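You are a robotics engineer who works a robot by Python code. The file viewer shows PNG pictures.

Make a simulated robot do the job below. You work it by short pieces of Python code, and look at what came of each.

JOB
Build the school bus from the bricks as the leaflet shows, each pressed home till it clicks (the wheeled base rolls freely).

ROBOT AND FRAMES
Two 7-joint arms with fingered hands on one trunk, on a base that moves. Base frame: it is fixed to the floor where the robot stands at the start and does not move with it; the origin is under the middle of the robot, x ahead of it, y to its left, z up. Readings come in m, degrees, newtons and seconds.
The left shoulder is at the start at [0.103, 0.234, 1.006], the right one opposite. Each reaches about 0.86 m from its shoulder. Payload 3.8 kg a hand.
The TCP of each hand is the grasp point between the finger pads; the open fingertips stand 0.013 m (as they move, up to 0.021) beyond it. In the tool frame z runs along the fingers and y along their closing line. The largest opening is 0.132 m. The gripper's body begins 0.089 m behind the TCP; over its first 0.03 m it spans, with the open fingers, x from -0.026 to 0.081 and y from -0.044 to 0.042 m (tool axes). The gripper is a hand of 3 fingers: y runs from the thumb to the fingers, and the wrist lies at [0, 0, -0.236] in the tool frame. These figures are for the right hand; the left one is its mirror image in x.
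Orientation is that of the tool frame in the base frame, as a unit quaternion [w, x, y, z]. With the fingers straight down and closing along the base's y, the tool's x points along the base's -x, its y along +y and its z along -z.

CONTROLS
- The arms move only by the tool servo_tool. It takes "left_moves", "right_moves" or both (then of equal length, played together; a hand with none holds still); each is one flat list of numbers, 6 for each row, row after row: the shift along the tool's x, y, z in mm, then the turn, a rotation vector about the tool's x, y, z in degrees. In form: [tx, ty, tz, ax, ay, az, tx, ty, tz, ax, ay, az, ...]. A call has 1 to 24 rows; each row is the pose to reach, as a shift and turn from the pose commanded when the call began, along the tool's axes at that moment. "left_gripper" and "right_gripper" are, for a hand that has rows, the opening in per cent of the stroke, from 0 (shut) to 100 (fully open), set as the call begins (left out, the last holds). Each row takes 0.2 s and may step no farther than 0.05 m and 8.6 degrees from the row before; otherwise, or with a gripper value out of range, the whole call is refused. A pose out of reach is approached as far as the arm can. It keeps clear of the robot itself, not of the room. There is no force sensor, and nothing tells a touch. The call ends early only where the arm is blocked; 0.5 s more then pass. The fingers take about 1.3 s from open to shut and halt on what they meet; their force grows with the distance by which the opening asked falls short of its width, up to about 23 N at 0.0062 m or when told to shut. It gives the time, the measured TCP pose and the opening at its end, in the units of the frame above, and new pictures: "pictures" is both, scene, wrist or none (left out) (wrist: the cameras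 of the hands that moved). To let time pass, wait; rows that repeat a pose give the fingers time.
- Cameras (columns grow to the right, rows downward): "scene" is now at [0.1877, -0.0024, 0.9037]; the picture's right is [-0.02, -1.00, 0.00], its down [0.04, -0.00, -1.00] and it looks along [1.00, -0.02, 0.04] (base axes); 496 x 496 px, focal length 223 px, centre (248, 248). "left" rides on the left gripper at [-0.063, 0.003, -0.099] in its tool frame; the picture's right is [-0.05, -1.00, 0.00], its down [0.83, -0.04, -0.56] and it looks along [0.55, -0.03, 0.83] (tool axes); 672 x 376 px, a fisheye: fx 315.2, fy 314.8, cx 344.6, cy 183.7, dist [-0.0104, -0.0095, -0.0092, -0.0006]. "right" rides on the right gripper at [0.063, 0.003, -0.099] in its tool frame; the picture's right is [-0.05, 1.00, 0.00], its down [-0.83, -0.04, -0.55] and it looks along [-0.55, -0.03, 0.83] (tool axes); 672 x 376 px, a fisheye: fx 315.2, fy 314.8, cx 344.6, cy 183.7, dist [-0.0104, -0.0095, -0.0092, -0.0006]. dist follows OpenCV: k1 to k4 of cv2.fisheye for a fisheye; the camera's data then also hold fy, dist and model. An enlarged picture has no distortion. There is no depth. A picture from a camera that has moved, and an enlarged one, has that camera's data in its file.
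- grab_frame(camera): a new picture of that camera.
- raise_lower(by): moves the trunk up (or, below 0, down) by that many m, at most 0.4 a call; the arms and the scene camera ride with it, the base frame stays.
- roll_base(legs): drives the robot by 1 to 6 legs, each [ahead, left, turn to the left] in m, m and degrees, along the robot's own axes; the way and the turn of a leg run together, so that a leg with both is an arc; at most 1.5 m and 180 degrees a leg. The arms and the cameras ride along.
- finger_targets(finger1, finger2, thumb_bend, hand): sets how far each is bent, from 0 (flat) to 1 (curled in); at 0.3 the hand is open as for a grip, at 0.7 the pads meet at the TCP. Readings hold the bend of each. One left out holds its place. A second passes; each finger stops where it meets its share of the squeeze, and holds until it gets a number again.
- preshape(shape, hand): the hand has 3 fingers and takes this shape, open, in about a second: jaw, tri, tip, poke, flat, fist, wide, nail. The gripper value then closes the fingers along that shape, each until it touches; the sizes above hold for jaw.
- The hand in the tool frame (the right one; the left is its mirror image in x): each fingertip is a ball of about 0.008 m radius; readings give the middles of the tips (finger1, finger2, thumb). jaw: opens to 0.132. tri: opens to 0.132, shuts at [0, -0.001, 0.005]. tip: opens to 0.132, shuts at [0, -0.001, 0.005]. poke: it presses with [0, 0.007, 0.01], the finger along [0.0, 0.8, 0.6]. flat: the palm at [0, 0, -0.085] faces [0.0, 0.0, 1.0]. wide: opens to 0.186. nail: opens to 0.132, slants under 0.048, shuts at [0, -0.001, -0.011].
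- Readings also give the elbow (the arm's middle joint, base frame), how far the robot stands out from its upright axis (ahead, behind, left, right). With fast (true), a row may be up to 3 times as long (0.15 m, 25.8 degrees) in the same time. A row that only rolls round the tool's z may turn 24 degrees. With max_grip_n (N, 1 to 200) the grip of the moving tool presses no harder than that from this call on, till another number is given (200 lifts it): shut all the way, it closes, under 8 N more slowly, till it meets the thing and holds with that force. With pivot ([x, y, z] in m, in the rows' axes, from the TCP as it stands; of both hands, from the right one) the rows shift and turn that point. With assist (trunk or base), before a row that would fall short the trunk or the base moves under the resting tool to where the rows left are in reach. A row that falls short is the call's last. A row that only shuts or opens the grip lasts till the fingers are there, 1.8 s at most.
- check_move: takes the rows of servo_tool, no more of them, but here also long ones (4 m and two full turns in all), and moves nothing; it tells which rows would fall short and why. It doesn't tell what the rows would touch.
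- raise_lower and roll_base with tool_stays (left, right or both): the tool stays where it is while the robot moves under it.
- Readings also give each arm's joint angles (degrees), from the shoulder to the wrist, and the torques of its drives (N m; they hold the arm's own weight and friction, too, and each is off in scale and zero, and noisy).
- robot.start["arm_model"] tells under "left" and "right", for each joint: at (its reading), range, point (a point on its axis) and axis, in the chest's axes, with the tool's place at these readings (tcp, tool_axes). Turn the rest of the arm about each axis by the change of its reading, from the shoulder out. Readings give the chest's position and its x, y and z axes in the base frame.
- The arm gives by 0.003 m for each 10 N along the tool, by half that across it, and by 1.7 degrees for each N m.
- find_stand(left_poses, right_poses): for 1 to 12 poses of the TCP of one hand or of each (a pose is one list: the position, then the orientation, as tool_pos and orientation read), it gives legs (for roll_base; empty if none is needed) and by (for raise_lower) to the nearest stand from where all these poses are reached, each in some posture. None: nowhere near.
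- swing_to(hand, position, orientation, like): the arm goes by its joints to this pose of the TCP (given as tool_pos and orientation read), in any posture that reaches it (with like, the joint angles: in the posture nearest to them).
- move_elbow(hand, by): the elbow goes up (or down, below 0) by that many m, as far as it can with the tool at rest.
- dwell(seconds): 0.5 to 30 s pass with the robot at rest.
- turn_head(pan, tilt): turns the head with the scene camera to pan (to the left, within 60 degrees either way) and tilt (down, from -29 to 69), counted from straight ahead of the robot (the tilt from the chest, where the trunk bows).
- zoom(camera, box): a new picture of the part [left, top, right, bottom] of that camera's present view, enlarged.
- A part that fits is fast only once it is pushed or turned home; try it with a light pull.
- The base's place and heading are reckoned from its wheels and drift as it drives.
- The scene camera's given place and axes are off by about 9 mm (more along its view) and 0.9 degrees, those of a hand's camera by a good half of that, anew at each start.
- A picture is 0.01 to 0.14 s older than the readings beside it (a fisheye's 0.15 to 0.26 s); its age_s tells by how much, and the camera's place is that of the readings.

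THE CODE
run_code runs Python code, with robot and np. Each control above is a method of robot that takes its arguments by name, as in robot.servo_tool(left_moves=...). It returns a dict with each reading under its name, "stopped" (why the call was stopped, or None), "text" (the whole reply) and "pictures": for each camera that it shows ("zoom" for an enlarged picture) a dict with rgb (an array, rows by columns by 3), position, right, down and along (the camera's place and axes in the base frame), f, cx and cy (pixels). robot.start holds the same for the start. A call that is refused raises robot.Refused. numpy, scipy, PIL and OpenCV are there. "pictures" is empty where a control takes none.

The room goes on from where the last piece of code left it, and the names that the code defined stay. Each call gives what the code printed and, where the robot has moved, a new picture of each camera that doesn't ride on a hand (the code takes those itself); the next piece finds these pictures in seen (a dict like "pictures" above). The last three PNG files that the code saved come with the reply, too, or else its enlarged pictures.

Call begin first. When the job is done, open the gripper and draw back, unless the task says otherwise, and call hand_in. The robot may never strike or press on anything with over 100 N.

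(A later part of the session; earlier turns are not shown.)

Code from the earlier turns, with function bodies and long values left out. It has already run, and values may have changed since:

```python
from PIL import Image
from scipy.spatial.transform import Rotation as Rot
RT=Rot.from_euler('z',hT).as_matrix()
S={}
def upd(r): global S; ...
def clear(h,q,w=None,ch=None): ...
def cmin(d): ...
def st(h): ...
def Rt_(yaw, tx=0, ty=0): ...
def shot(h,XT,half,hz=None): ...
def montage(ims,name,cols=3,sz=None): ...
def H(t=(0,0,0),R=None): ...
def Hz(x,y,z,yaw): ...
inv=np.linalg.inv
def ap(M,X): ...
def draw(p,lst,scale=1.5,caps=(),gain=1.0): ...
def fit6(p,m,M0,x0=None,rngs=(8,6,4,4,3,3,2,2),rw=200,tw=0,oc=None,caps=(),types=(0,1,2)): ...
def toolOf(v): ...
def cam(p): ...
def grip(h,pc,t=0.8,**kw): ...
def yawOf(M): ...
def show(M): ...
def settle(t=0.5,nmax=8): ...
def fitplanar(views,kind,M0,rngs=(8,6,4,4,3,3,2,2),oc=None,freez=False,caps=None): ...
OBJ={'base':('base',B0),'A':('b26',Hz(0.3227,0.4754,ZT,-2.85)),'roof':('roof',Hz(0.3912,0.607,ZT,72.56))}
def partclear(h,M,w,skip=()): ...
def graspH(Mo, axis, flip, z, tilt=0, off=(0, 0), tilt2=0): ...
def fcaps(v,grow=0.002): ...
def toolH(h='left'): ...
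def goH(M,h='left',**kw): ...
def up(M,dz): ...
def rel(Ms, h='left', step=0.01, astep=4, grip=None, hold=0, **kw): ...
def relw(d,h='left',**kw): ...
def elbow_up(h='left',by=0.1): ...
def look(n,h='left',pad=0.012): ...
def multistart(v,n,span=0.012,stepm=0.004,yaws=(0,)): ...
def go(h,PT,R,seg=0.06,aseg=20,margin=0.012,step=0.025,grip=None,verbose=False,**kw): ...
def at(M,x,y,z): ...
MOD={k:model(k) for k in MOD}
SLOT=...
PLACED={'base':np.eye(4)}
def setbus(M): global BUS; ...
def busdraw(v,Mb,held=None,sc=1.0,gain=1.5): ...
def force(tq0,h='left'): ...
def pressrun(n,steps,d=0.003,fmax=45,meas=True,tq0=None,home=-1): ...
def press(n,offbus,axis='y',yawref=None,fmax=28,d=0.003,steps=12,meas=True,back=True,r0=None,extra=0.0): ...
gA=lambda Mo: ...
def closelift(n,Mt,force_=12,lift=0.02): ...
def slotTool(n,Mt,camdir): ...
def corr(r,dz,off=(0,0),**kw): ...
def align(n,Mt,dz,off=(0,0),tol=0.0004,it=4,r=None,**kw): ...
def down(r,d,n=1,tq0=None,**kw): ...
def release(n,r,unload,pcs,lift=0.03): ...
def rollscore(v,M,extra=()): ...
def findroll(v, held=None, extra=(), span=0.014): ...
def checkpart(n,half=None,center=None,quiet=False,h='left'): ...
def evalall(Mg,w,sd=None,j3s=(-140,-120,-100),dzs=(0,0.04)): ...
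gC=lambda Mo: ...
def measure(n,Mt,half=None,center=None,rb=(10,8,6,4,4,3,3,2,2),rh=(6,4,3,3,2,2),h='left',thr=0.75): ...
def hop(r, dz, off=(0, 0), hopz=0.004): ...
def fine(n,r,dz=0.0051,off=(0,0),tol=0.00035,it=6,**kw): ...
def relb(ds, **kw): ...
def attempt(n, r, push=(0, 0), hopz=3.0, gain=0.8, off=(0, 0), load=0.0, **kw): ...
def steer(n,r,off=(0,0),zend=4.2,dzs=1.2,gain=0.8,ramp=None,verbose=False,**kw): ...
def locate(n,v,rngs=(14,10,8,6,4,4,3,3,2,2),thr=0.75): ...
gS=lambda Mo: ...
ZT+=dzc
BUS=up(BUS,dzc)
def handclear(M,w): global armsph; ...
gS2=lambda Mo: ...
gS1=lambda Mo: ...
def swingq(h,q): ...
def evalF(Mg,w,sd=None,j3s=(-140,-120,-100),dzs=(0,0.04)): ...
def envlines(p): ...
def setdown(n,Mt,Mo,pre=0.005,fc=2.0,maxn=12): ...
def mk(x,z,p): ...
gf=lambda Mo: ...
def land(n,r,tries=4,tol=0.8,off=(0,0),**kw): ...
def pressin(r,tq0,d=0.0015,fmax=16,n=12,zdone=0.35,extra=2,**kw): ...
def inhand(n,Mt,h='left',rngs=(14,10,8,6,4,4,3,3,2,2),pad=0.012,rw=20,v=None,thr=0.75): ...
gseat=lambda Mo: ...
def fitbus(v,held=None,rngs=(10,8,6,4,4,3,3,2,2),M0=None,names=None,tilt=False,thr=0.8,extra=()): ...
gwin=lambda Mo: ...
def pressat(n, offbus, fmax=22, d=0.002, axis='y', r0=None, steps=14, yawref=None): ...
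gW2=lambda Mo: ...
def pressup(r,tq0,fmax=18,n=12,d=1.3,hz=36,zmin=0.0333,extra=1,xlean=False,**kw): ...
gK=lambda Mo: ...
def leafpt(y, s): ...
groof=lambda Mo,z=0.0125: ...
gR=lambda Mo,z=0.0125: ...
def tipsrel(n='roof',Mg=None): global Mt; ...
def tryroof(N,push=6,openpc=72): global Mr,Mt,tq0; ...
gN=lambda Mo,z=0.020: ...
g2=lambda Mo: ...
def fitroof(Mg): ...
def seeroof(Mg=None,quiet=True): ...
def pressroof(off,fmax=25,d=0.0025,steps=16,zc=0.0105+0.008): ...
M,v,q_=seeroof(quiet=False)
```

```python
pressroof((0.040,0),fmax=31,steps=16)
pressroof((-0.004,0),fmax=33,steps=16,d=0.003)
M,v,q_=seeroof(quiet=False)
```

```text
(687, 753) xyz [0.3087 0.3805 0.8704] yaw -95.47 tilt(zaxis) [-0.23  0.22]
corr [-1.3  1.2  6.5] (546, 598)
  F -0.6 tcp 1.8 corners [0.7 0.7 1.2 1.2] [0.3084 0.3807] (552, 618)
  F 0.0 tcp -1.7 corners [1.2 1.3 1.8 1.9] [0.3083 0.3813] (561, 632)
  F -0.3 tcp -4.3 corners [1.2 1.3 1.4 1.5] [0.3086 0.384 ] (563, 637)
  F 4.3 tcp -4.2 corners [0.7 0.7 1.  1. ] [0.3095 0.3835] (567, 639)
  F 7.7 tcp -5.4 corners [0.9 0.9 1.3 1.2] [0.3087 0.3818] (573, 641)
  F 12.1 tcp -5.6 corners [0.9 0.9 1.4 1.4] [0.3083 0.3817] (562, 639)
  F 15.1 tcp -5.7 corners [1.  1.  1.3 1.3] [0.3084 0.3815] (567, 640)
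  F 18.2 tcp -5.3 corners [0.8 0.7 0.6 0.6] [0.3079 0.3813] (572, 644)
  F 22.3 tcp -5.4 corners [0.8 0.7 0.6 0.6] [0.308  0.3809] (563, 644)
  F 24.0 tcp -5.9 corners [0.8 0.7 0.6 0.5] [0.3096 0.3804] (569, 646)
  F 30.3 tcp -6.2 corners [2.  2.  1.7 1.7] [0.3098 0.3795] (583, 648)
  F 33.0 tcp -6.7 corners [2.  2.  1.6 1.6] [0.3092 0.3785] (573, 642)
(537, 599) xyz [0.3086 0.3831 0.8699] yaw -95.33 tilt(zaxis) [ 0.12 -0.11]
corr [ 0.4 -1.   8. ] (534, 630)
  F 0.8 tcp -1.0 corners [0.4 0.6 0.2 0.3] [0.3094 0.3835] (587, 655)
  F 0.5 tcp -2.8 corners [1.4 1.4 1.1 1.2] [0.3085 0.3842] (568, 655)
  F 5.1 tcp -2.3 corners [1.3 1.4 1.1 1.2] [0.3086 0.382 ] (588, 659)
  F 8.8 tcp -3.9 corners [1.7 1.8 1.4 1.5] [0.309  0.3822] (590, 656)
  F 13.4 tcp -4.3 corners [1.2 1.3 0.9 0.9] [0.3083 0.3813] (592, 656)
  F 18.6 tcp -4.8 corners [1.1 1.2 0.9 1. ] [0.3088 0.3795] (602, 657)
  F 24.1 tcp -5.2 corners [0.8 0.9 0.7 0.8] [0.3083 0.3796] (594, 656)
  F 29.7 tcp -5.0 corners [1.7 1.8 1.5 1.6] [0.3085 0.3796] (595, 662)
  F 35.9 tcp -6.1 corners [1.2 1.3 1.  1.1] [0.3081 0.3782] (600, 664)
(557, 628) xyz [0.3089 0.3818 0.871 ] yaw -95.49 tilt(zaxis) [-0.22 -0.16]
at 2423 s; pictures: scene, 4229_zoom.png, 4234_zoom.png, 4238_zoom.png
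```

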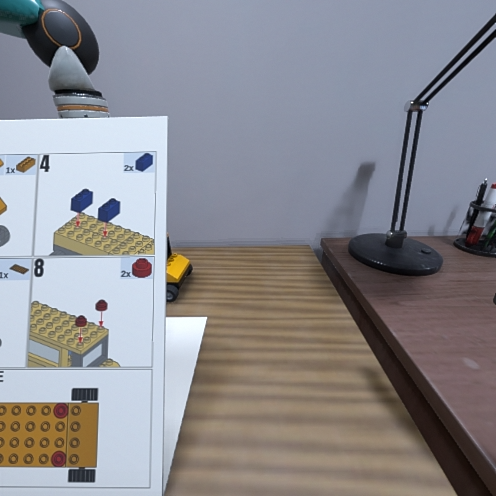

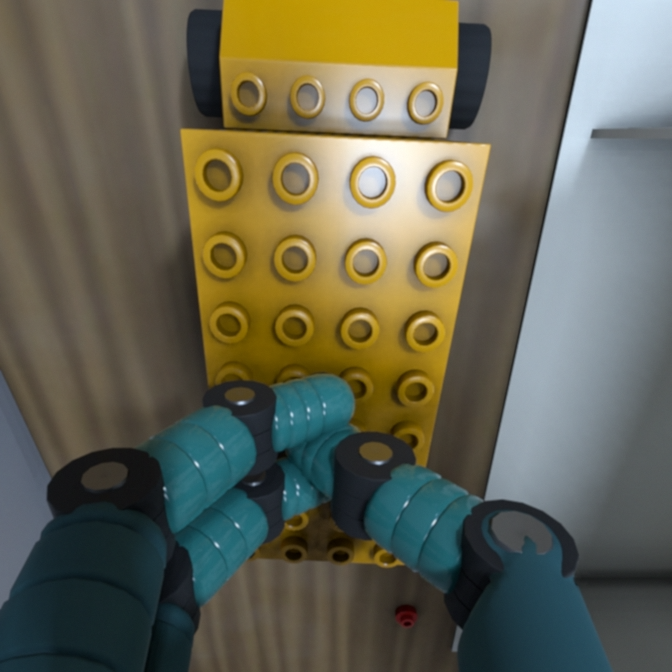

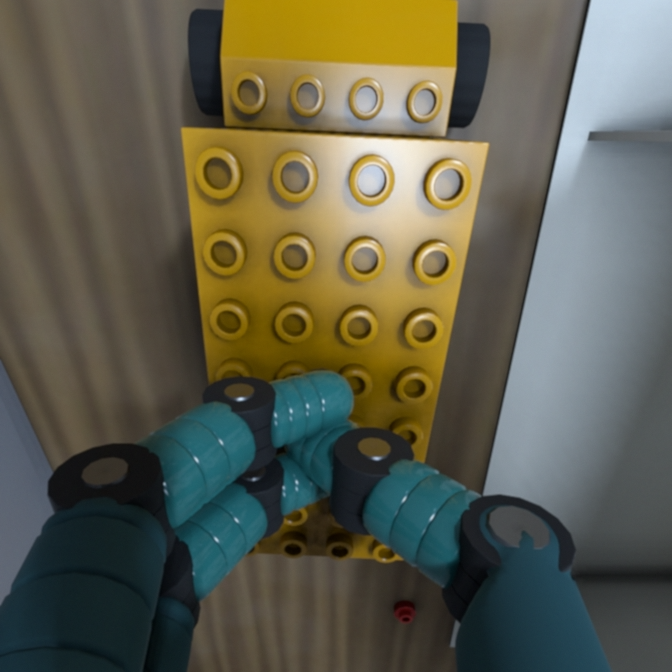

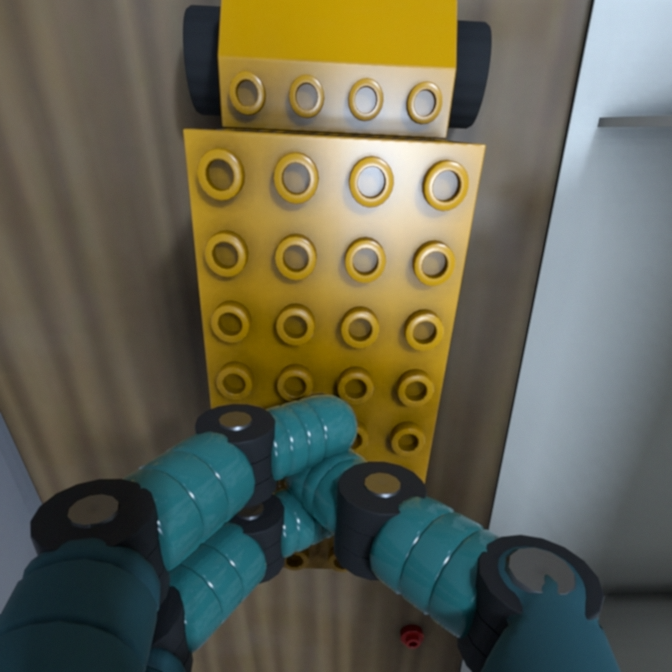

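```python
PLACED['roof']=SLOT['roof'].copy()
Mb=M@inv(SLOT['roof']);setbus(Hz(Mb[0,3],Mb[1,3],BUS[2,3],yawOf(Mb)))
def inspect_(c,half,name):
    settle();print(cmin(clear('left',S['left_joint angles'])),cmin(partclear('left',toolH(),S['left_width'])))
    v=shot('left',ap(BUS,np.array([c]))[0],half,0.03);Mb,qb=fitbus(v,tilt=True);print(show(Mb),qb)
    setbus(Hz(Mb[0,3],Mb[1,3],BUS[2,3],yawOf(Mb)))
    montage([np.clip(v['rgb']*1.4,0,255).astype(np.uint8),busdraw(v,Mb,None,1.4,1.4)],name,2,940);return v
relw([0,0,0.03]);grip('left',80)
ok=go('left',[0.31,0.30,0.96],Rt_(-96,0,0));elbow_up()
ok=ok and go('left',[0.298,0.26,0.93],Rt_(-96,0,30)) and go('left',[0.298,0.262,0.885],Rt_(-96,0,32),step=0.015)
inspect_([0.045,0,0.045],0.045,'a.png')
ok=ok and go('left',[0.30,0.27,0.96],Rt_(-96,0,10)) and go('left',[0.33,0.37,0.97],Rt_(-50)) and go('left',[0.335,0.38,0.95],Rt_(-5,-18,0)) and go('left',[0.340,0.38,0.91],Rt_(-5,-18,0),step=0.015)
inspect_([-0.012,0.025,0.045],0.075,'b.png')
ok=ok and go('left',[0.33,0.39,0.97],Rt_(-5,-10,0)) and go('left',[0.33,0.42,0.97],Rt_(-95)) ;elbow_up()
ok=ok and go('left',[0.33,0.47,0.97],Rt_(-185)) and go('left',[0.32,0.50,0.96],Rt_(-275,0,-15)) and go('left',[0.317,0.495,0.89],Rt_(-275,0,-22),step=0.015);st('left')
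inspect_([-0.075,0,0.04],0.048,'c.png')
```

```text
left T [0.309  0.2999 0.9611] z [ 0.005 -0.003 -1.   ] yaw -95.8 elb [0.139 0.487 1.357] w 0.105 q [139.4, 62.4, -142.5, 98.3, 128.9, -53.5, 47.1] ('leaf', 0.063)
('leaf', 0.087) ('roof', 0.044)
xyz [0.3079 0.3653 0.8125] yaw -95.39 tilt(zaxis) [ 0.02 -0.07] (637, 957)
('back', 0.019) ('roof', 0.012)
xyz [0.3074 0.3665 0.8122] yaw -95.55 tilt(zaxis) [ 0.04 -0.09] (1290, 1682)
left T [0.3307 0.4188 0.9693] z [-0.003  0.002 -1.   ] yaw -94.7 elb [0.113 0.575 1.338] w 0.105 q [143.5, 79.4, -147.1, 96.9, 122.7, -61.0, 36.0] ('leaf', 0.079)
left T [0.3148 0.4967 0.892 ] z [-0.001 -0.377 -0.926] yaw 84.9 elb [0.066 0.676 1.253] w 0.105 q [107.3, 101.7, -119.5, 93.1, 132.4, -53.9, -173.6] ('left', 0.039)
('left', 0.039) ('roof', 0.043)
xyz [0.3073 0.3673 0.8127] yaw -95.46 tilt(zaxis) [-0.    0.01] (665, 931)
at 2470 s; pictures: scene, a.png, b.png, c.png
```

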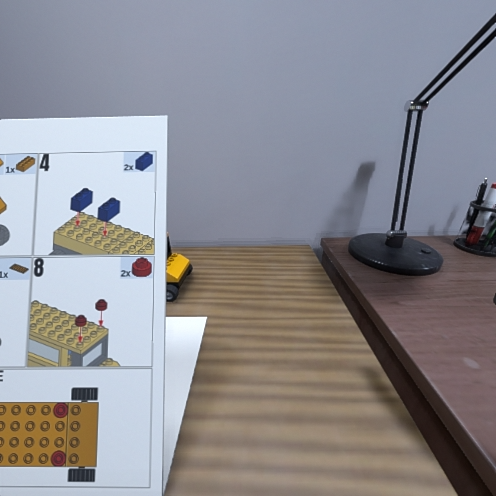

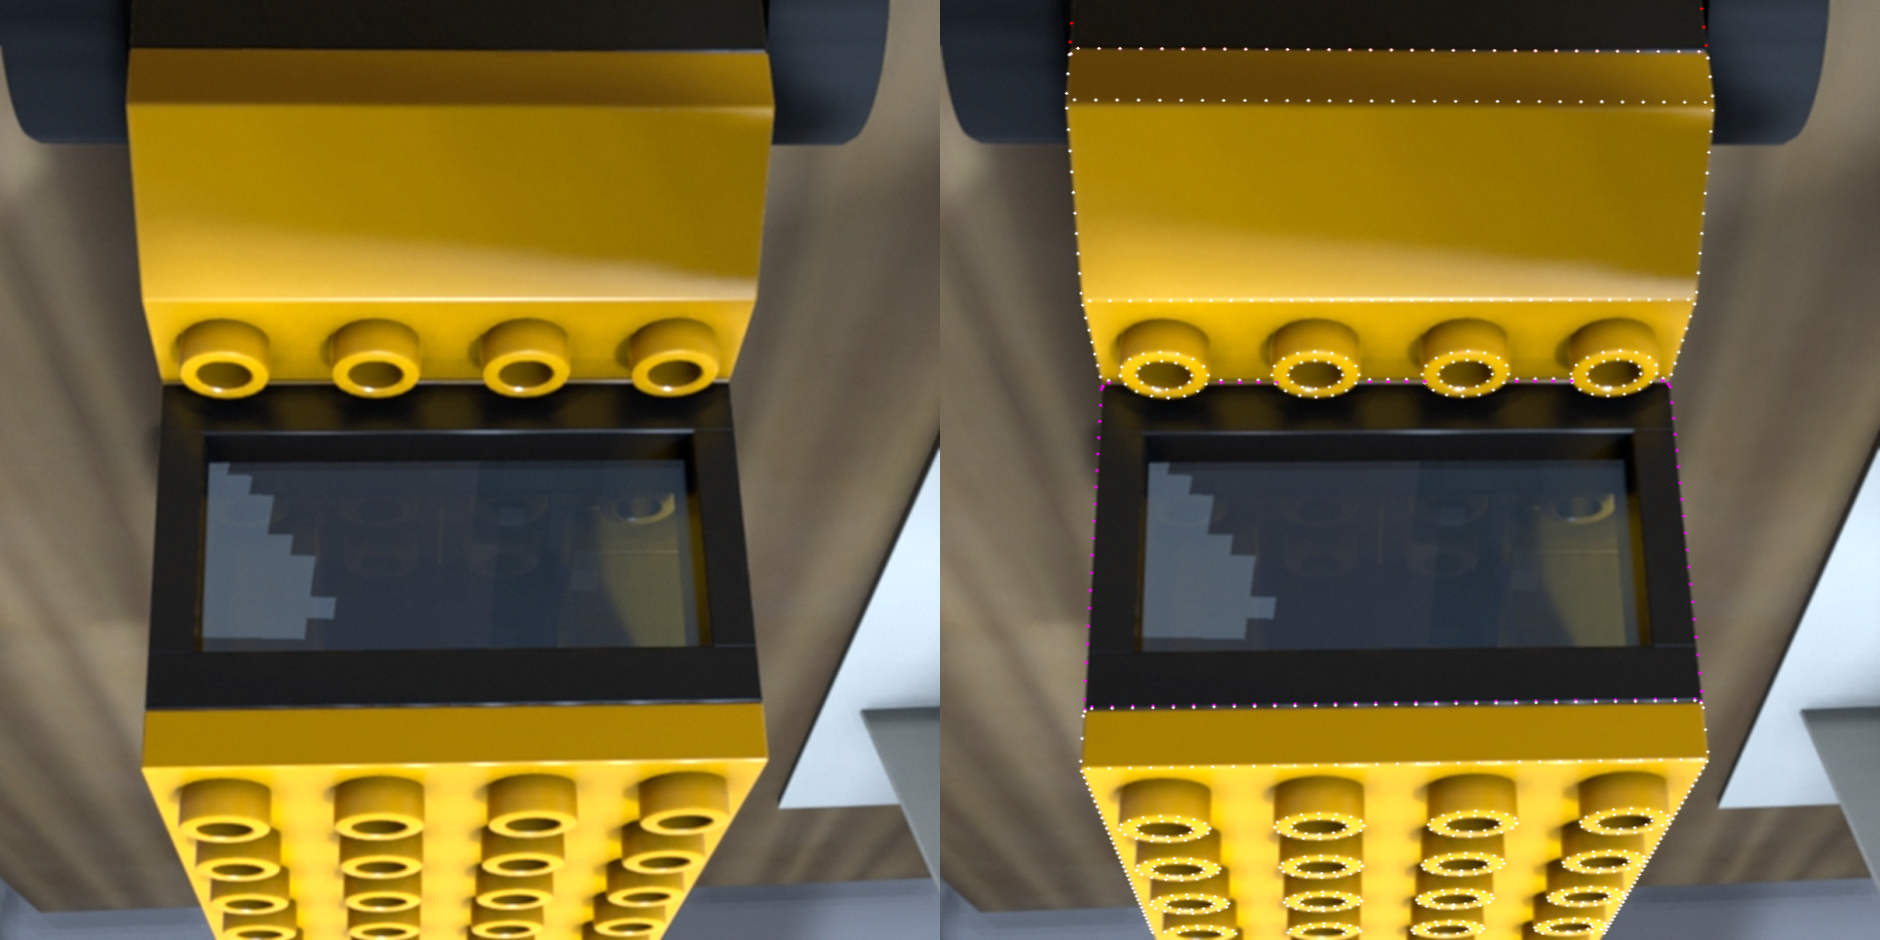

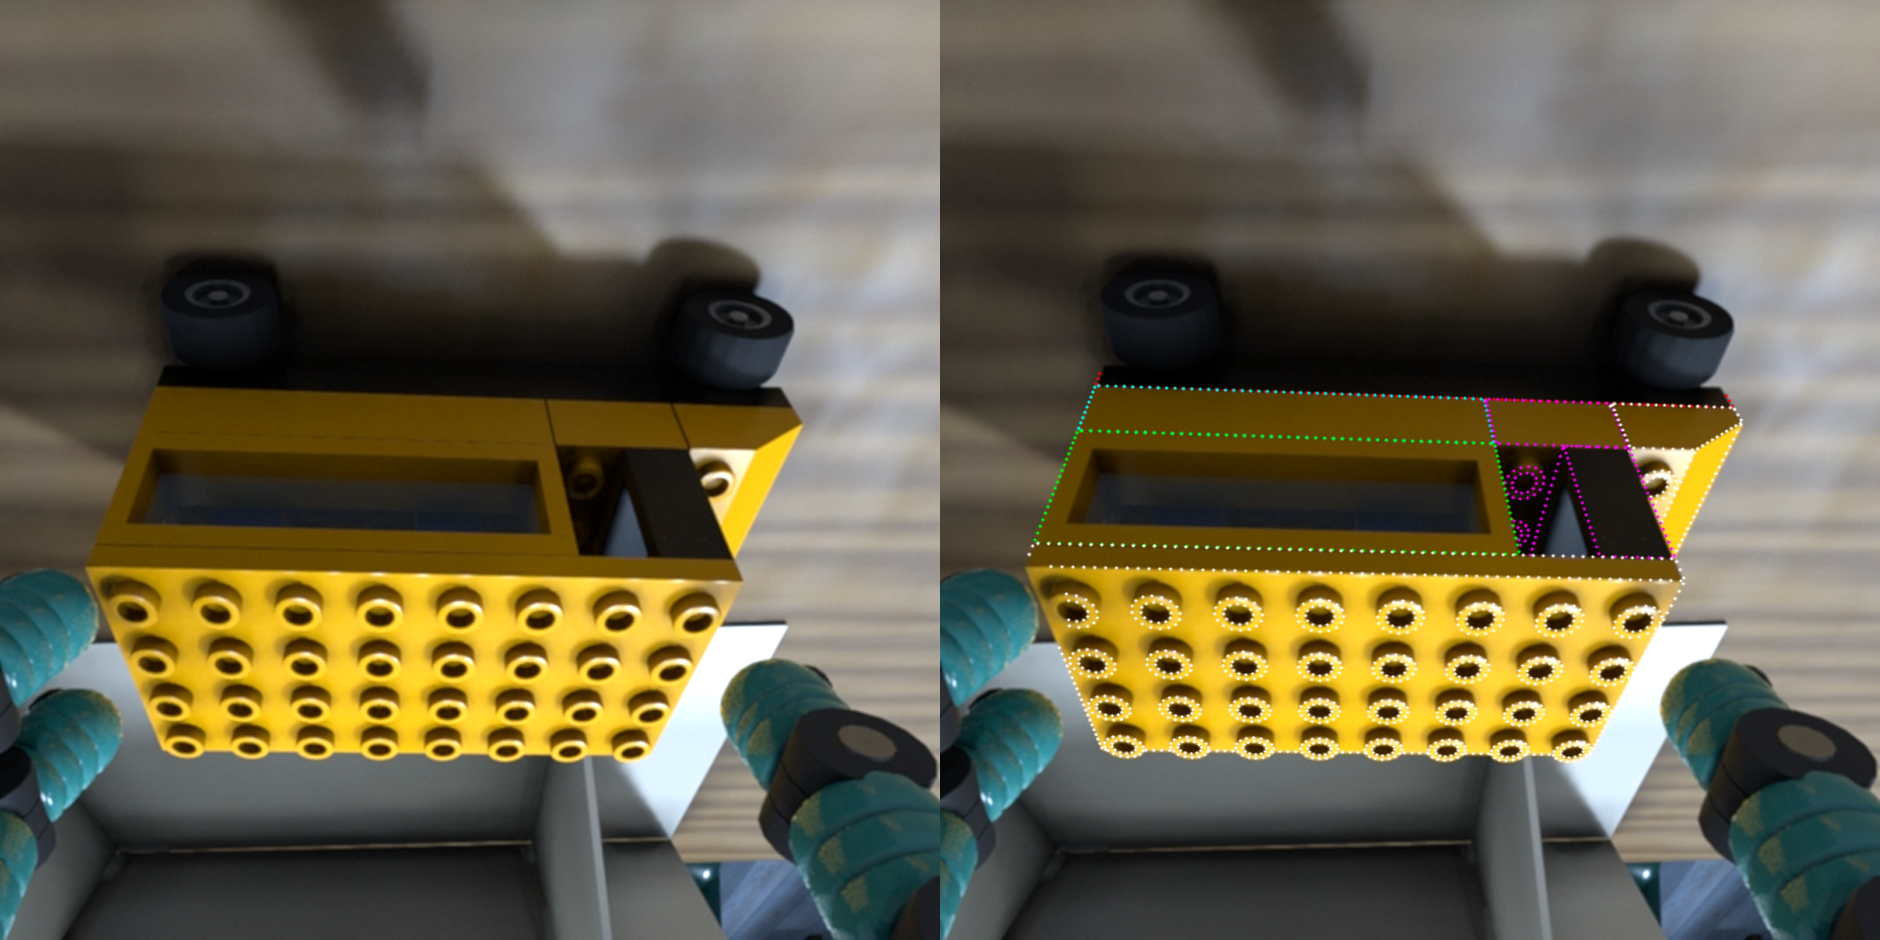

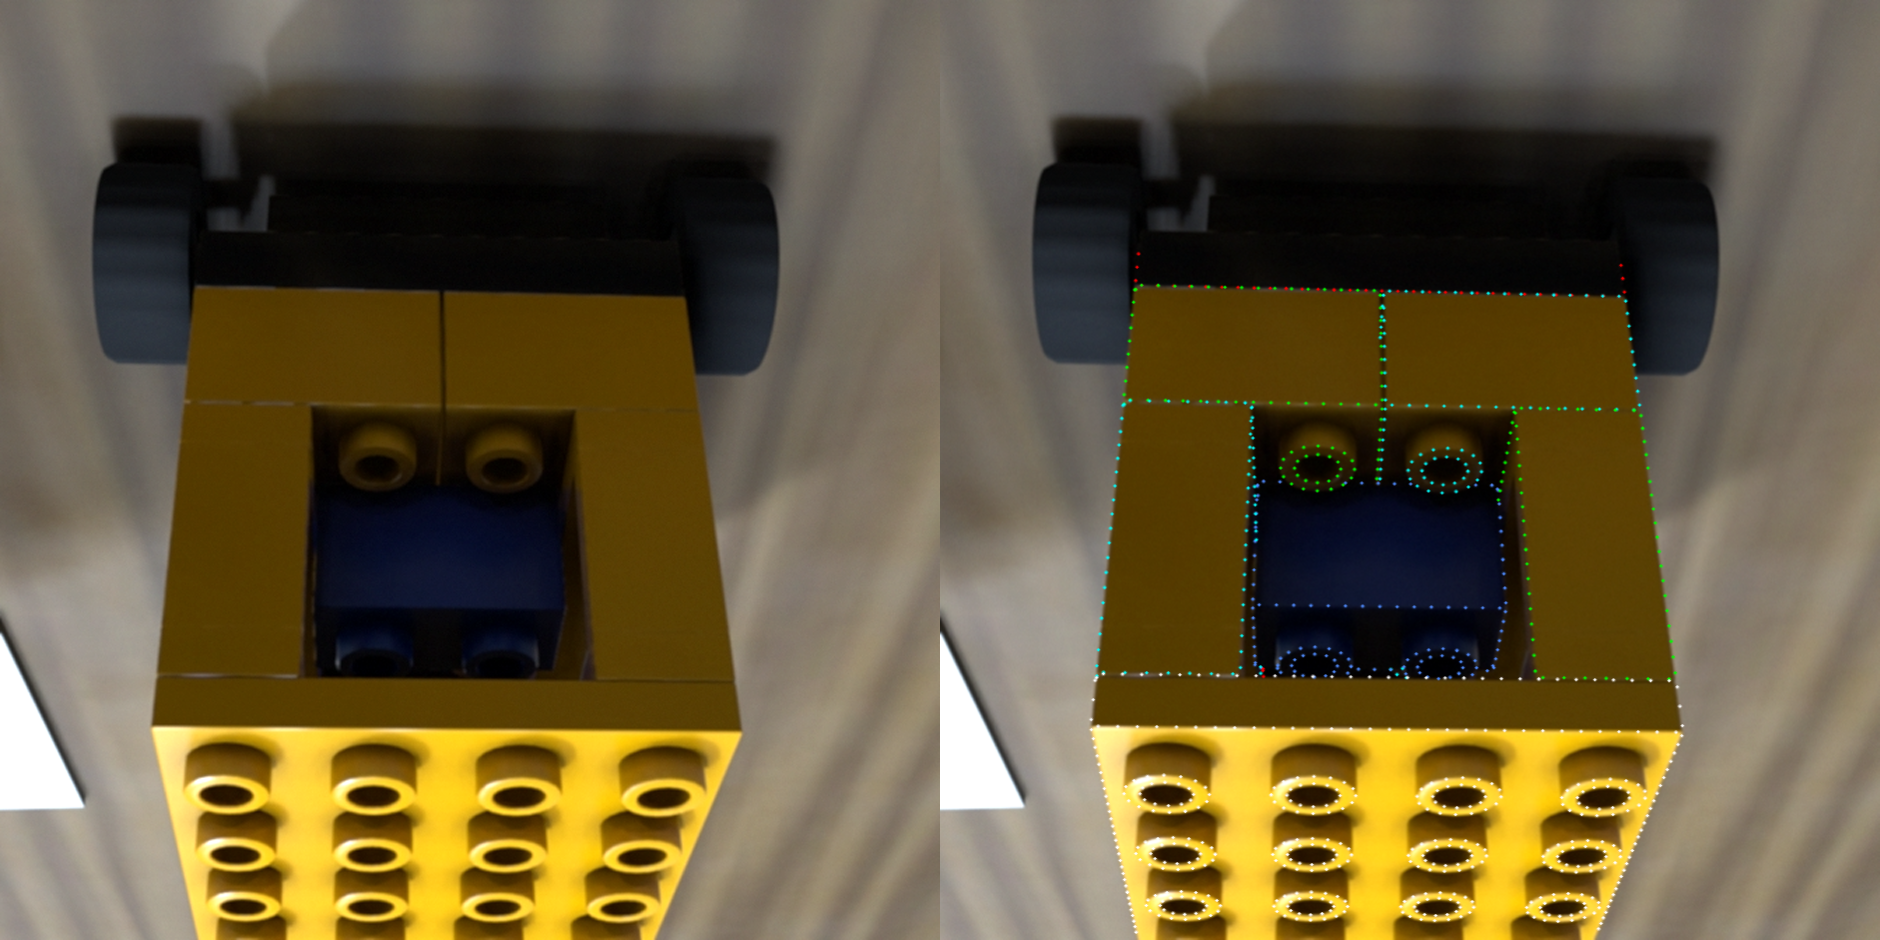

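```python
print({k:(x if not hasattr(x,'shape') else x.shape) for k,x in MOD['red'].items()});X=MOD['red']['X'];print(sorted(set(zip(np.hypot(X[:,0],X[:,1]).round(4),X[:,2].round(4)))))
ok=go('left',[0.32,0.50,0.96],Rt_(-275,0,-10)) and go('left',[0.33,0.52,0.96],Rt_(-185)) and go('left',[0.31,0.56,0.93],Rt_(-100));elbow_up()
upd(robot.preshape(shape='nail',hand='left'));grip('left',14,max_grip_n=5);print(S['left_width'],S['left_fingertips'])
def gred(Mo,yaw,z=0.020):
    tp=np.array(S['left_fingertips']);mid=np.array([-0.006,-0.0006,-0.0115])
    T=np.eye(4);T[:3,:3]=RT.T@Rt_(yaw);T[:3,3]=Mo[:3,3]+[0,0,z]-T[:3,:3]@mid;return T
for yw in(-60,-80,-100,-120):
    Gq=gred(OBJ['R1'][1],yw,0.011);print(yw,cmin(handclear(Gq,0.06)),evalF(Gq,0.06,j3s=(-125,)))
for yw in(175,150,135,-135):
    Gq=gred(OBJ['R2'][1],yw,0.011);print(yw,cmin(handclear(Gq,0.06)))
ok=ok and goH(gred(OBJ['R1'][1],-80,0.055),step=0.02);settle();st('left')
v=look('R1');M=multistart(v,'R1',0.006);OBJ['R1']=('red',H([0,0,ZT-M[2,3]])@M)
Image.fromarray(draw(v,[(MOD['red'],inv(cam(v))@M)],1.2,gain=1.6)).save('a.png')
```

```text
{'kind': 'red', 'X': (92, 3), 'T': (92, 3), 'ty': (92,), 'planes': None, 'cyl': (2, 5), 'studs': (1, 2), 'h': 0.0064, 'a': 0.0078000000000000005, 'b': 0.0078000000000000005}
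[(np.float64(0.0029), np.float64(0.0105)), (np.float64(0.0046), np.float64(0.0105)), (np.float64(0.0078), np.float64(0.0)), (np.float64(0.0078), np.float64(0.0064))]
left T [0.3074 0.5594 0.9305] z [ 0.002 -0.004 -1.   ] yaw -100.0 elb [0.052 0.671 1.277] w 0.105 q [138.4, 102.0, -144.4, 97.1, 108.2, -66.1, 19.3] ('left', 0.04)
0.0191 [[-0.0116, 0.0166, -0.0105], [0.0116, 0.0177, -0.011], [-0.0009, -0.0193, -0.0127]]
-60 ('leaf', 0.013) [(-125, (-0.005, 'leaf'), [94, 101, -125, 97, 105, -42, 56])]
-80 ('leaf', 0.024) [(-125, (-0.004, 'leaf'), [94, 100, -125, 97, 105, -42, 35])]
-100 ('leaf', 0.04) [(-125, (-0.003, 'leaf'), [94, 100, -125, 96, 106, -42, 15])]
-120 ('leaf', 0.042) [(-125, (-0.002, 'leaf'), [95, 100, -125, 96, 106, -42, -5])]
175 ('back', -0.007)
150 ('back', -0.001)
135 ('back', 0.004)
-135 ('back', -0.007)
left T [0.2681 0.6177 0.8236] z [ 0.002 -0.001 -1.   ] yaw -80.1 elb [0.046 0.683 1.247] w 0.0191 q [123.5, 104.7, -147.7, 98.2, 105.8, -48.4, 33.8] ('leaf', 0.025)
R1 xyz [0.2633 0.6084 0.781 ] yaw 29.38 tilt(zaxis) [0. 0.] [(49, 76)]
at 2494 s; pictures: scene, a.png
```

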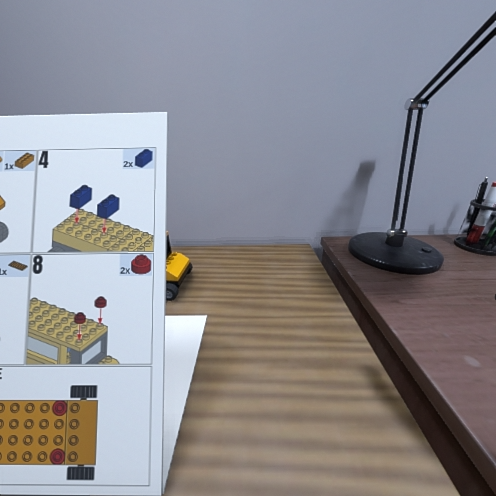

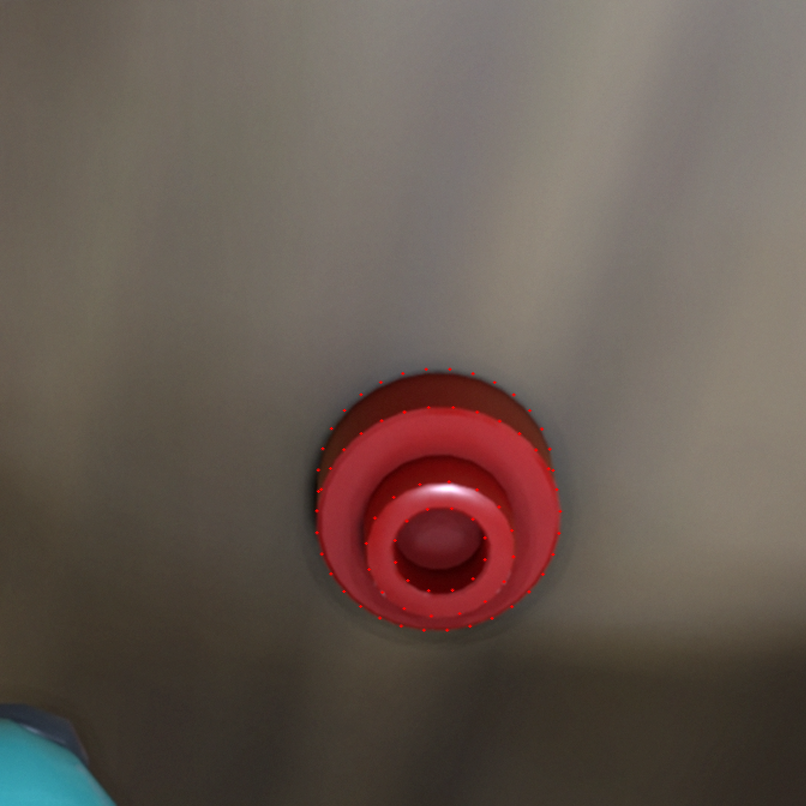

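```python
U=np.array([-12,22,0.]);U/=np.linalg.norm(U);MID=np.array([-0.006,-0.0006,-0.0115])
def gred(Mo,yaw,z=0.020,lean=10):
    T=np.eye(4);T[:3,:3]=RT.T@Rt_(yaw)@Rot.from_rotvec(U*lean,degrees=True).as_matrix();T[:3,3]=Mo[:3,3]+[0,0,z]-T[:3,:3]@MID;return T
for n,yws in(('R1',(-60,-40,-20,0,20)),('R2',(200,180,165,150,135))):
  for lean in(8,12):
    for yw in yws:
        Gq=gred(OBJ[n][1],yw,0.010,lean);print(n,lean,yw,cmin(handclear(Gq,0.06)),cmin(partclear('left',Gq,0.06,[n])),[(o[0],o[1],o[2][6]) if o else None for o in evalF(Gq,0.06,j3s=(-140,-120),dzs=(0,))])
```

```text
R1 8 -60 ('leaf', 0.008) ('roof', 0.072) [(-140, (-0.003, 'leaf'), 69), (-120, (-0.008, 'leaf'), 70)]
R1 8 -40 ('leaf', 0.007) ('roof', 0.089) [(-140, (0.003, 'leaf'), 85), (-120, (-0.002, 'leaf'), 86)]
R1 8 -20 ('leaf', 0.018) ('base', 0.096) [(-140, (0.009, 'leaf'), 100), (-120, (0.004, 'leaf'), 102)]
R1 8 0 ('leaf', 0.032) ('base', 0.09) [(-140, (0.013, 'leaf'), 115), (-120, (0.007, 'leaf'), 118)]
R1 8 20 ('leaf', 0.044) ('base', 0.094) [(-140, (0.015, 'leaf'), 130), (-120, (0.008, 'leaf'), 133)]
R1 12 -60 ('leaf', 0.007) ('roof', 0.064) [(-140, (-0.002, 'leaf'), 75), (-120, (-0.007, 'leaf'), 75)]
R1 12 -40 ('leaf', 0.007) ('roof', 0.082) [(-140, (0.007, 'leaf'), 89), (-120, (0.003, 'leaf'), 90)]
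R1 12 -20 ('leaf', 0.017) ('base', 0.094) [(-140, (0.017, 'leaf'), 102), (-120, (0.009, 'leaf'), 104)]
R1 12 0 ('leaf', 0.031) ('base', 0.089) [(-140, (0.02, 'leaf'), 114), (-120, (0.012, 'leaf'), 117)]
R1 12 20 ('leaf', 0.043) ('base', 0.093) [(-140, (0.022, 'leaf'), 127), (-120, (0.013, 'leaf'), 131)]
R2 8 200 ('back', 0.011) ('roof', 0.024) [(-140, (0.011, 'back'), -57), (-120, (0.011, 'back'), -48)]
R2 8 180 ('back', 0.006) ('base', 0.044) [(-140, (0.006, 'back'), -82), (-120, (0.006, 'back'), -73)]
R2 8 165 ('back', 0.006) ('base', 0.033) [(-140, (0.006, 'back'), -101), (-120, (0.006, 'back'), -92)]
R2 8 150 ('back', 0.007) ('base', 0.028) [(-140, (0.007, 'back'), -120), (-120, (0.007, 'back'), -111)]
R2 8 135 ('back', 0.006) ('base', 0.031) [(-140, (0.006, 'back'), -137), (-120, (0.006, 'back'), -128)]
R2 12 200 ('back', 0.015) ('W2', 0.024) [(-140, (0.015, 'back'), -52), (-120, (0.015, 'back'), -44)]
R2 12 180 ('back', 0.013) ('base', 0.042) [(-140, (0.013, 'back'), -83), (-120, (0.013, 'back'), -73)]
R2 12 165 ('back', 0.011) ('base', 0.032) [(-140, (0.011, 'back'), -104), (-120, (0.011, 'back'), -94)]
R2 12 150 ('back', 0.012) ('base', 0.029) [(-140, (0.012, 'back'), -124), (-120, (0.012, 'back'), -114)]
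R2 12 135 ('back', 0.007) ('base', 0.032) [(-140, (0.007, 'back'), -143), (-120, (0.007, 'back'), -133)]
at 2494 s; pictures: none, as the robot has not moved
```

```python
LEAN=12
T1=toolH();ok=goH(at(T1,0.30,0.60,0.87),step=0.015) and goH(at(gred(OBJ['R1'][1],-35,0.1,6),0.30,0.60,0.87)) and goH(gred(OBJ['R1'][1],15,0.06,LEAN),step=0.015);elbow_up(by=0.05)
def seered(n,Mg=None,freez=True,half=0.016):
    Mg=OBJ[n][1] if Mg is None else Mg
    v=shot('left',Mg[:3,3]+[0,0,0.006],half,0.008);caps=fcaps(v);bst=None
    for d in[(0,0),(.0015,0),(-.0015,0),(0,.0015),(0,-.0015),(.003,0),(-.003,0),(0,.003),(0,-.003)]:
        M,q=fitplanar([v],'red',Mg@H([d[0],d[1],0]),rngs=(24,16,10,6,4,3,3),freez=freez,caps=lambda v:caps);q=q[0]
        if q and(bst is None or q[0]/q[1]>bst[1][0]/bst[1][1]): bst=(M,q)
        if bst and bst[1][0]/bst[1][1]>0.7: break
    return bst[0],v,bst[1]
ok=ok and goH(gred(OBJ['R1'][1],15,0.032,LEAN),step=0.01);settle();st('left')
M,v,q_=seered('R1');print(show(M),q_);OBJ['R1']=('red',M)
v2=shot('left',M[:3,3]+[0,0,0.015],0.04,0.02)
montage([draw(v,[(MOD['red'],inv(cam(v))@M)],1.2,gain=1.6),draw(v2,[(MOD['red'],inv(cam(v2))@M)],1.2,gain=1.6)],'a.png',2)
```

```text
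left T [0.2541 0.6086 0.8281] z [-0.208  0.05  -0.977] yaw 14.2 elb [0.08  0.661 1.248] w 0.0191 q [111.5, 97.2, -136.2, 92.2, 113.7, -60.6, 126.5] ('leaf', 0.045)
left T [0.2558 0.6083 0.8016] z [-0.202  0.05  -0.978] yaw 14.3 elb [0.091 0.656 1.24 ] w 0.0191 q [107.5, 95.4, -135.1, 91.2, 114.5, -56.5, 126.0] ('leaf', 0.032)
xyz [0.2643 0.6098 0.7796] yaw 29.48 tilt(zaxis) [0. 0.] (33, 74)
at 2504 s; pictures: scene, a.png
```

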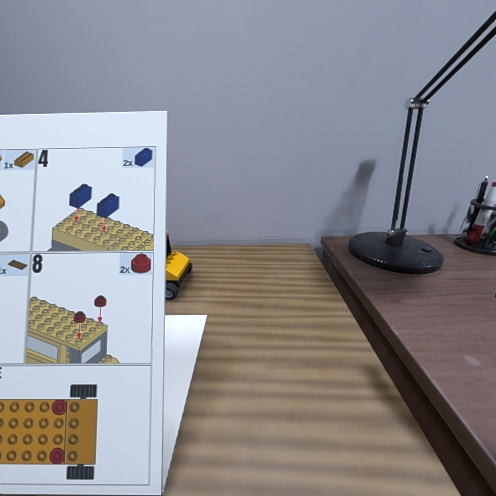

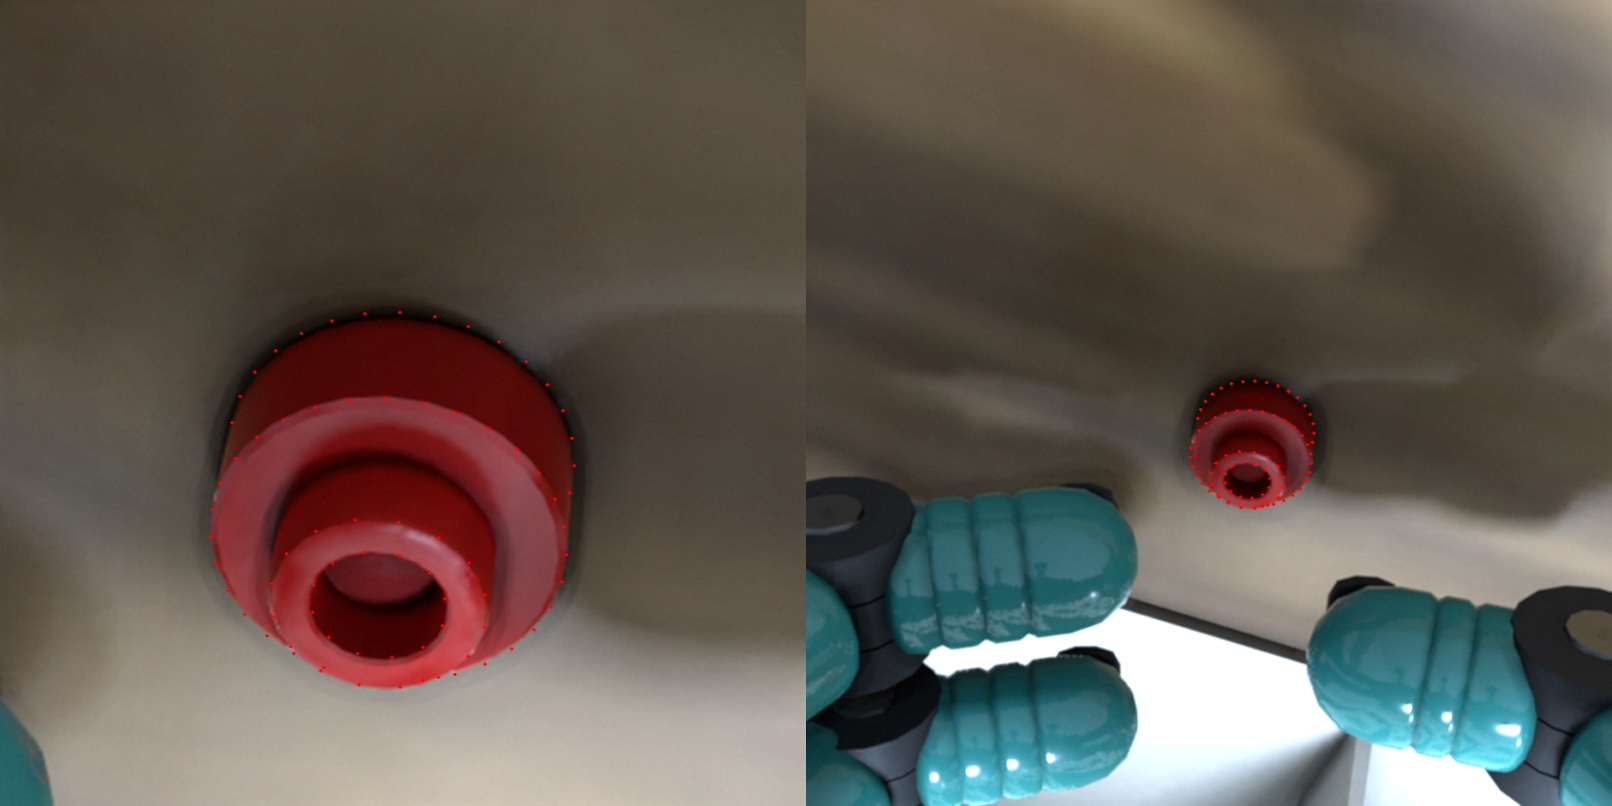

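```python
def seered(n,Mg=None,freez=True,half=0.028):
    Mg=OBJ[n][1] if Mg is None else Mg
    v=shot('left',Mg[:3,3]+[0,0,0.006],half,0.008);caps=fcaps(v,0.0)[-3:];bst=None
    for d in[(0,0),(.0015,0),(-.0015,0),(0,.0015),(0,-.0015),(.003,0),(-.003,0),(0,.003),(0,-.003)]:
        M,q=fitplanar([v],'red',Mg@H([d[0],d[1],0]),rngs=(14,10,6,4,3,3,2),freez=freez,caps=lambda v:caps);q=q[0]
        if q and(bst is None or q[0]>bst[1][0]): bst=(M,q)
        if bst and bst[1][0]/bst[1][1]>0.72: break
    return bst[0],v,bst[1]
def redrel(M,v):
    tp=ap(toolOf(v),np.array(S['left_fingertips']));return (ap(inv(toolOf(v)),M[None,:3,3]+[0,0,0.010])[0]*1000).round(1),((tp[:,2]-M[2,3])*1000).round(1)
M,v,q_=seered('R1',H([0,0,ZT-M[2,3]])@M);print(show(M),q_)
rel([inv(toolOf(v))@gred(M,15,0.026,LEAN),inv(toolOf(v))@gred(M,15,0.016,LEAN)],step=0.004);settle();tq0=list(S['left_joint torques']);st('left')
Mr=H([0,0,ZT-M[2,3]])@M
for i in range(10):
    M,v,q_=seered('R1',Mr,freez=False);a,b=redrel(M,v);F=force(tq0);print(F,a,b,q_,M[:3,3].round(4))
    if F>1.8 or b[[0,2]].mean()<7.5: break
    e=MID*1000-a;c=np.clip(-e*0.7,-1,1)*[1,1,0] if b[[0,2]].mean()>11.5 else np.zeros(3)
    d=toolH()[:3,:3]@c/1000;relw([d[0],d[1],-0.0012],step=0.002);settle()
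st('left');Image.fromarray(draw(v,[(MOD['red'],inv(cam(v))@M)],1.5,gain=1.6)).save('a.png')
```

```text
xyz [0.2656 0.61   0.7812] yaw 13.99 tilt(zaxis) [0. 0.] (51, 74)
left T [0.2581 0.6088 0.7894] z [-0.2    0.048 -0.979] yaw 14.7 elb [0.101 0.65  1.232] w 0.0191 q [104.8, 93.5, -134.8, 89.8, 116.0, -54.3, 125.6] ('leaf', 0.024)
0.0 [-5.8 -1.7 -2.4] [18.7 23.5 19.2] (39, 72) [0.2628 0.6086 0.7801]
0.5 [-6.1 -1.3 -4.1] [17.1 21.9 17.6] (40, 72) [0.2645 0.6072 0.7801]
-0.1 [-5.6  1.2 -5. ] [15.8 20.6 16.4] (41, 69) [0.2631 0.6084 0.7801]
0.7 [-4.6  0.3 -5.3] [15.4 20.2 15.9] (37, 72) [0.2638 0.6081 0.7801]
0.9 [-5.6 -0.4 -7.5] [13.5 18.3 14. ] (40, 71) [0.2637 0.6084 0.7801]
0.5 [-5.9 -0.6 -8.4] [12.8 17.5 13.3] (40, 71) [0.2635 0.6088 0.7801]
0.1 [-5.9 -1.2 -8.9] [12.3 17.1 12.8] (45, 71) [0.2642 0.6088 0.7801]
0.3 [-5.  -0.4 -9.6] [11.4 16.2 11.9] (42, 71) [0.2629 0.608  0.7801]
0.5 [ -5.7  -0.6 -10.1] [11.  15.8 11.5] (39, 71) [0.2625 0.6078 0.7801]
3.0 [ -6.4   0.9 -12.5] [ 8.6 13.4  9.4] (43, 70) [0.2634 0.6093 0.7801]
left T [0.2558 0.607  0.7794] z [-0.2    0.044 -0.979] yaw 14.9 elb [0.104 0.646 1.228] w 0.019 q [103.0, 92.5, -134.4, 89.7, 116.3, -52.6, 125.8] ('leaf', 0.018)
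at 2520 s; pictures: scene, a.png
```

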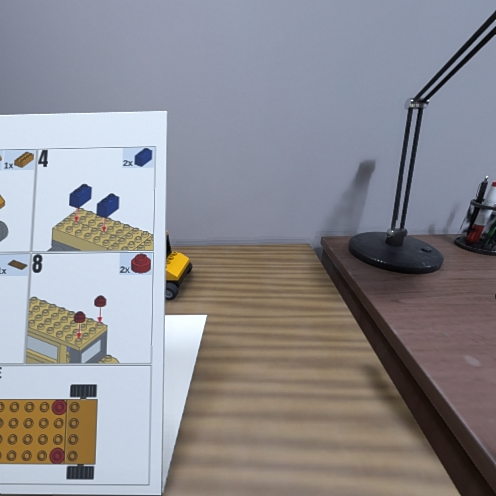

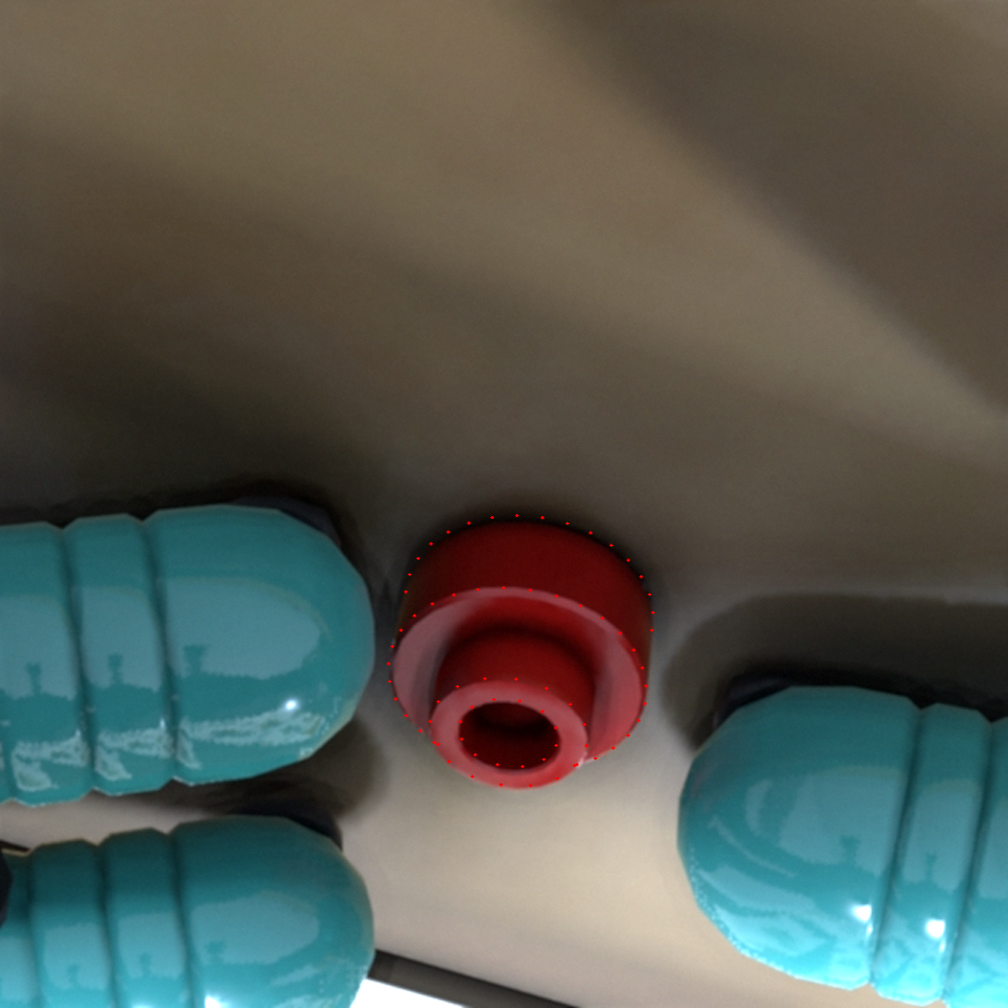

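```python
grip('left',0,max_grip_n=5);print(S['left_width'],S['left_fingertips'],force(tq0))
v1=shot('left',Mr[:3,3]+[0,0,0.008],0.028,0.008)
relw([0,0,0.005],step=0.0025);settle();print(S['left_width'],S['left_fingertips'],force(tq0))
v2=shot('left',Mr[:3,3]+[0,0,0.012],0.028,0.008)
montage([np.clip(x['rgb']*1.6,0,255).astype(np.uint8) for x in(v1,v2)],'a.png',2,900)
```

```text
0.0076 [[-0.0115, 0.0131, -0.0118], [0.0118, 0.007, -0.0119], [-0.0006, -0.0141, -0.0123]] 1.0
0.0038 [[-0.0118, 0.0132, -0.0105], [0.0118, 0.0042, -0.0113], [0.0, -0.0126, -0.0124]] 1.0
at 2525 s; pictures: scene, a.png
```

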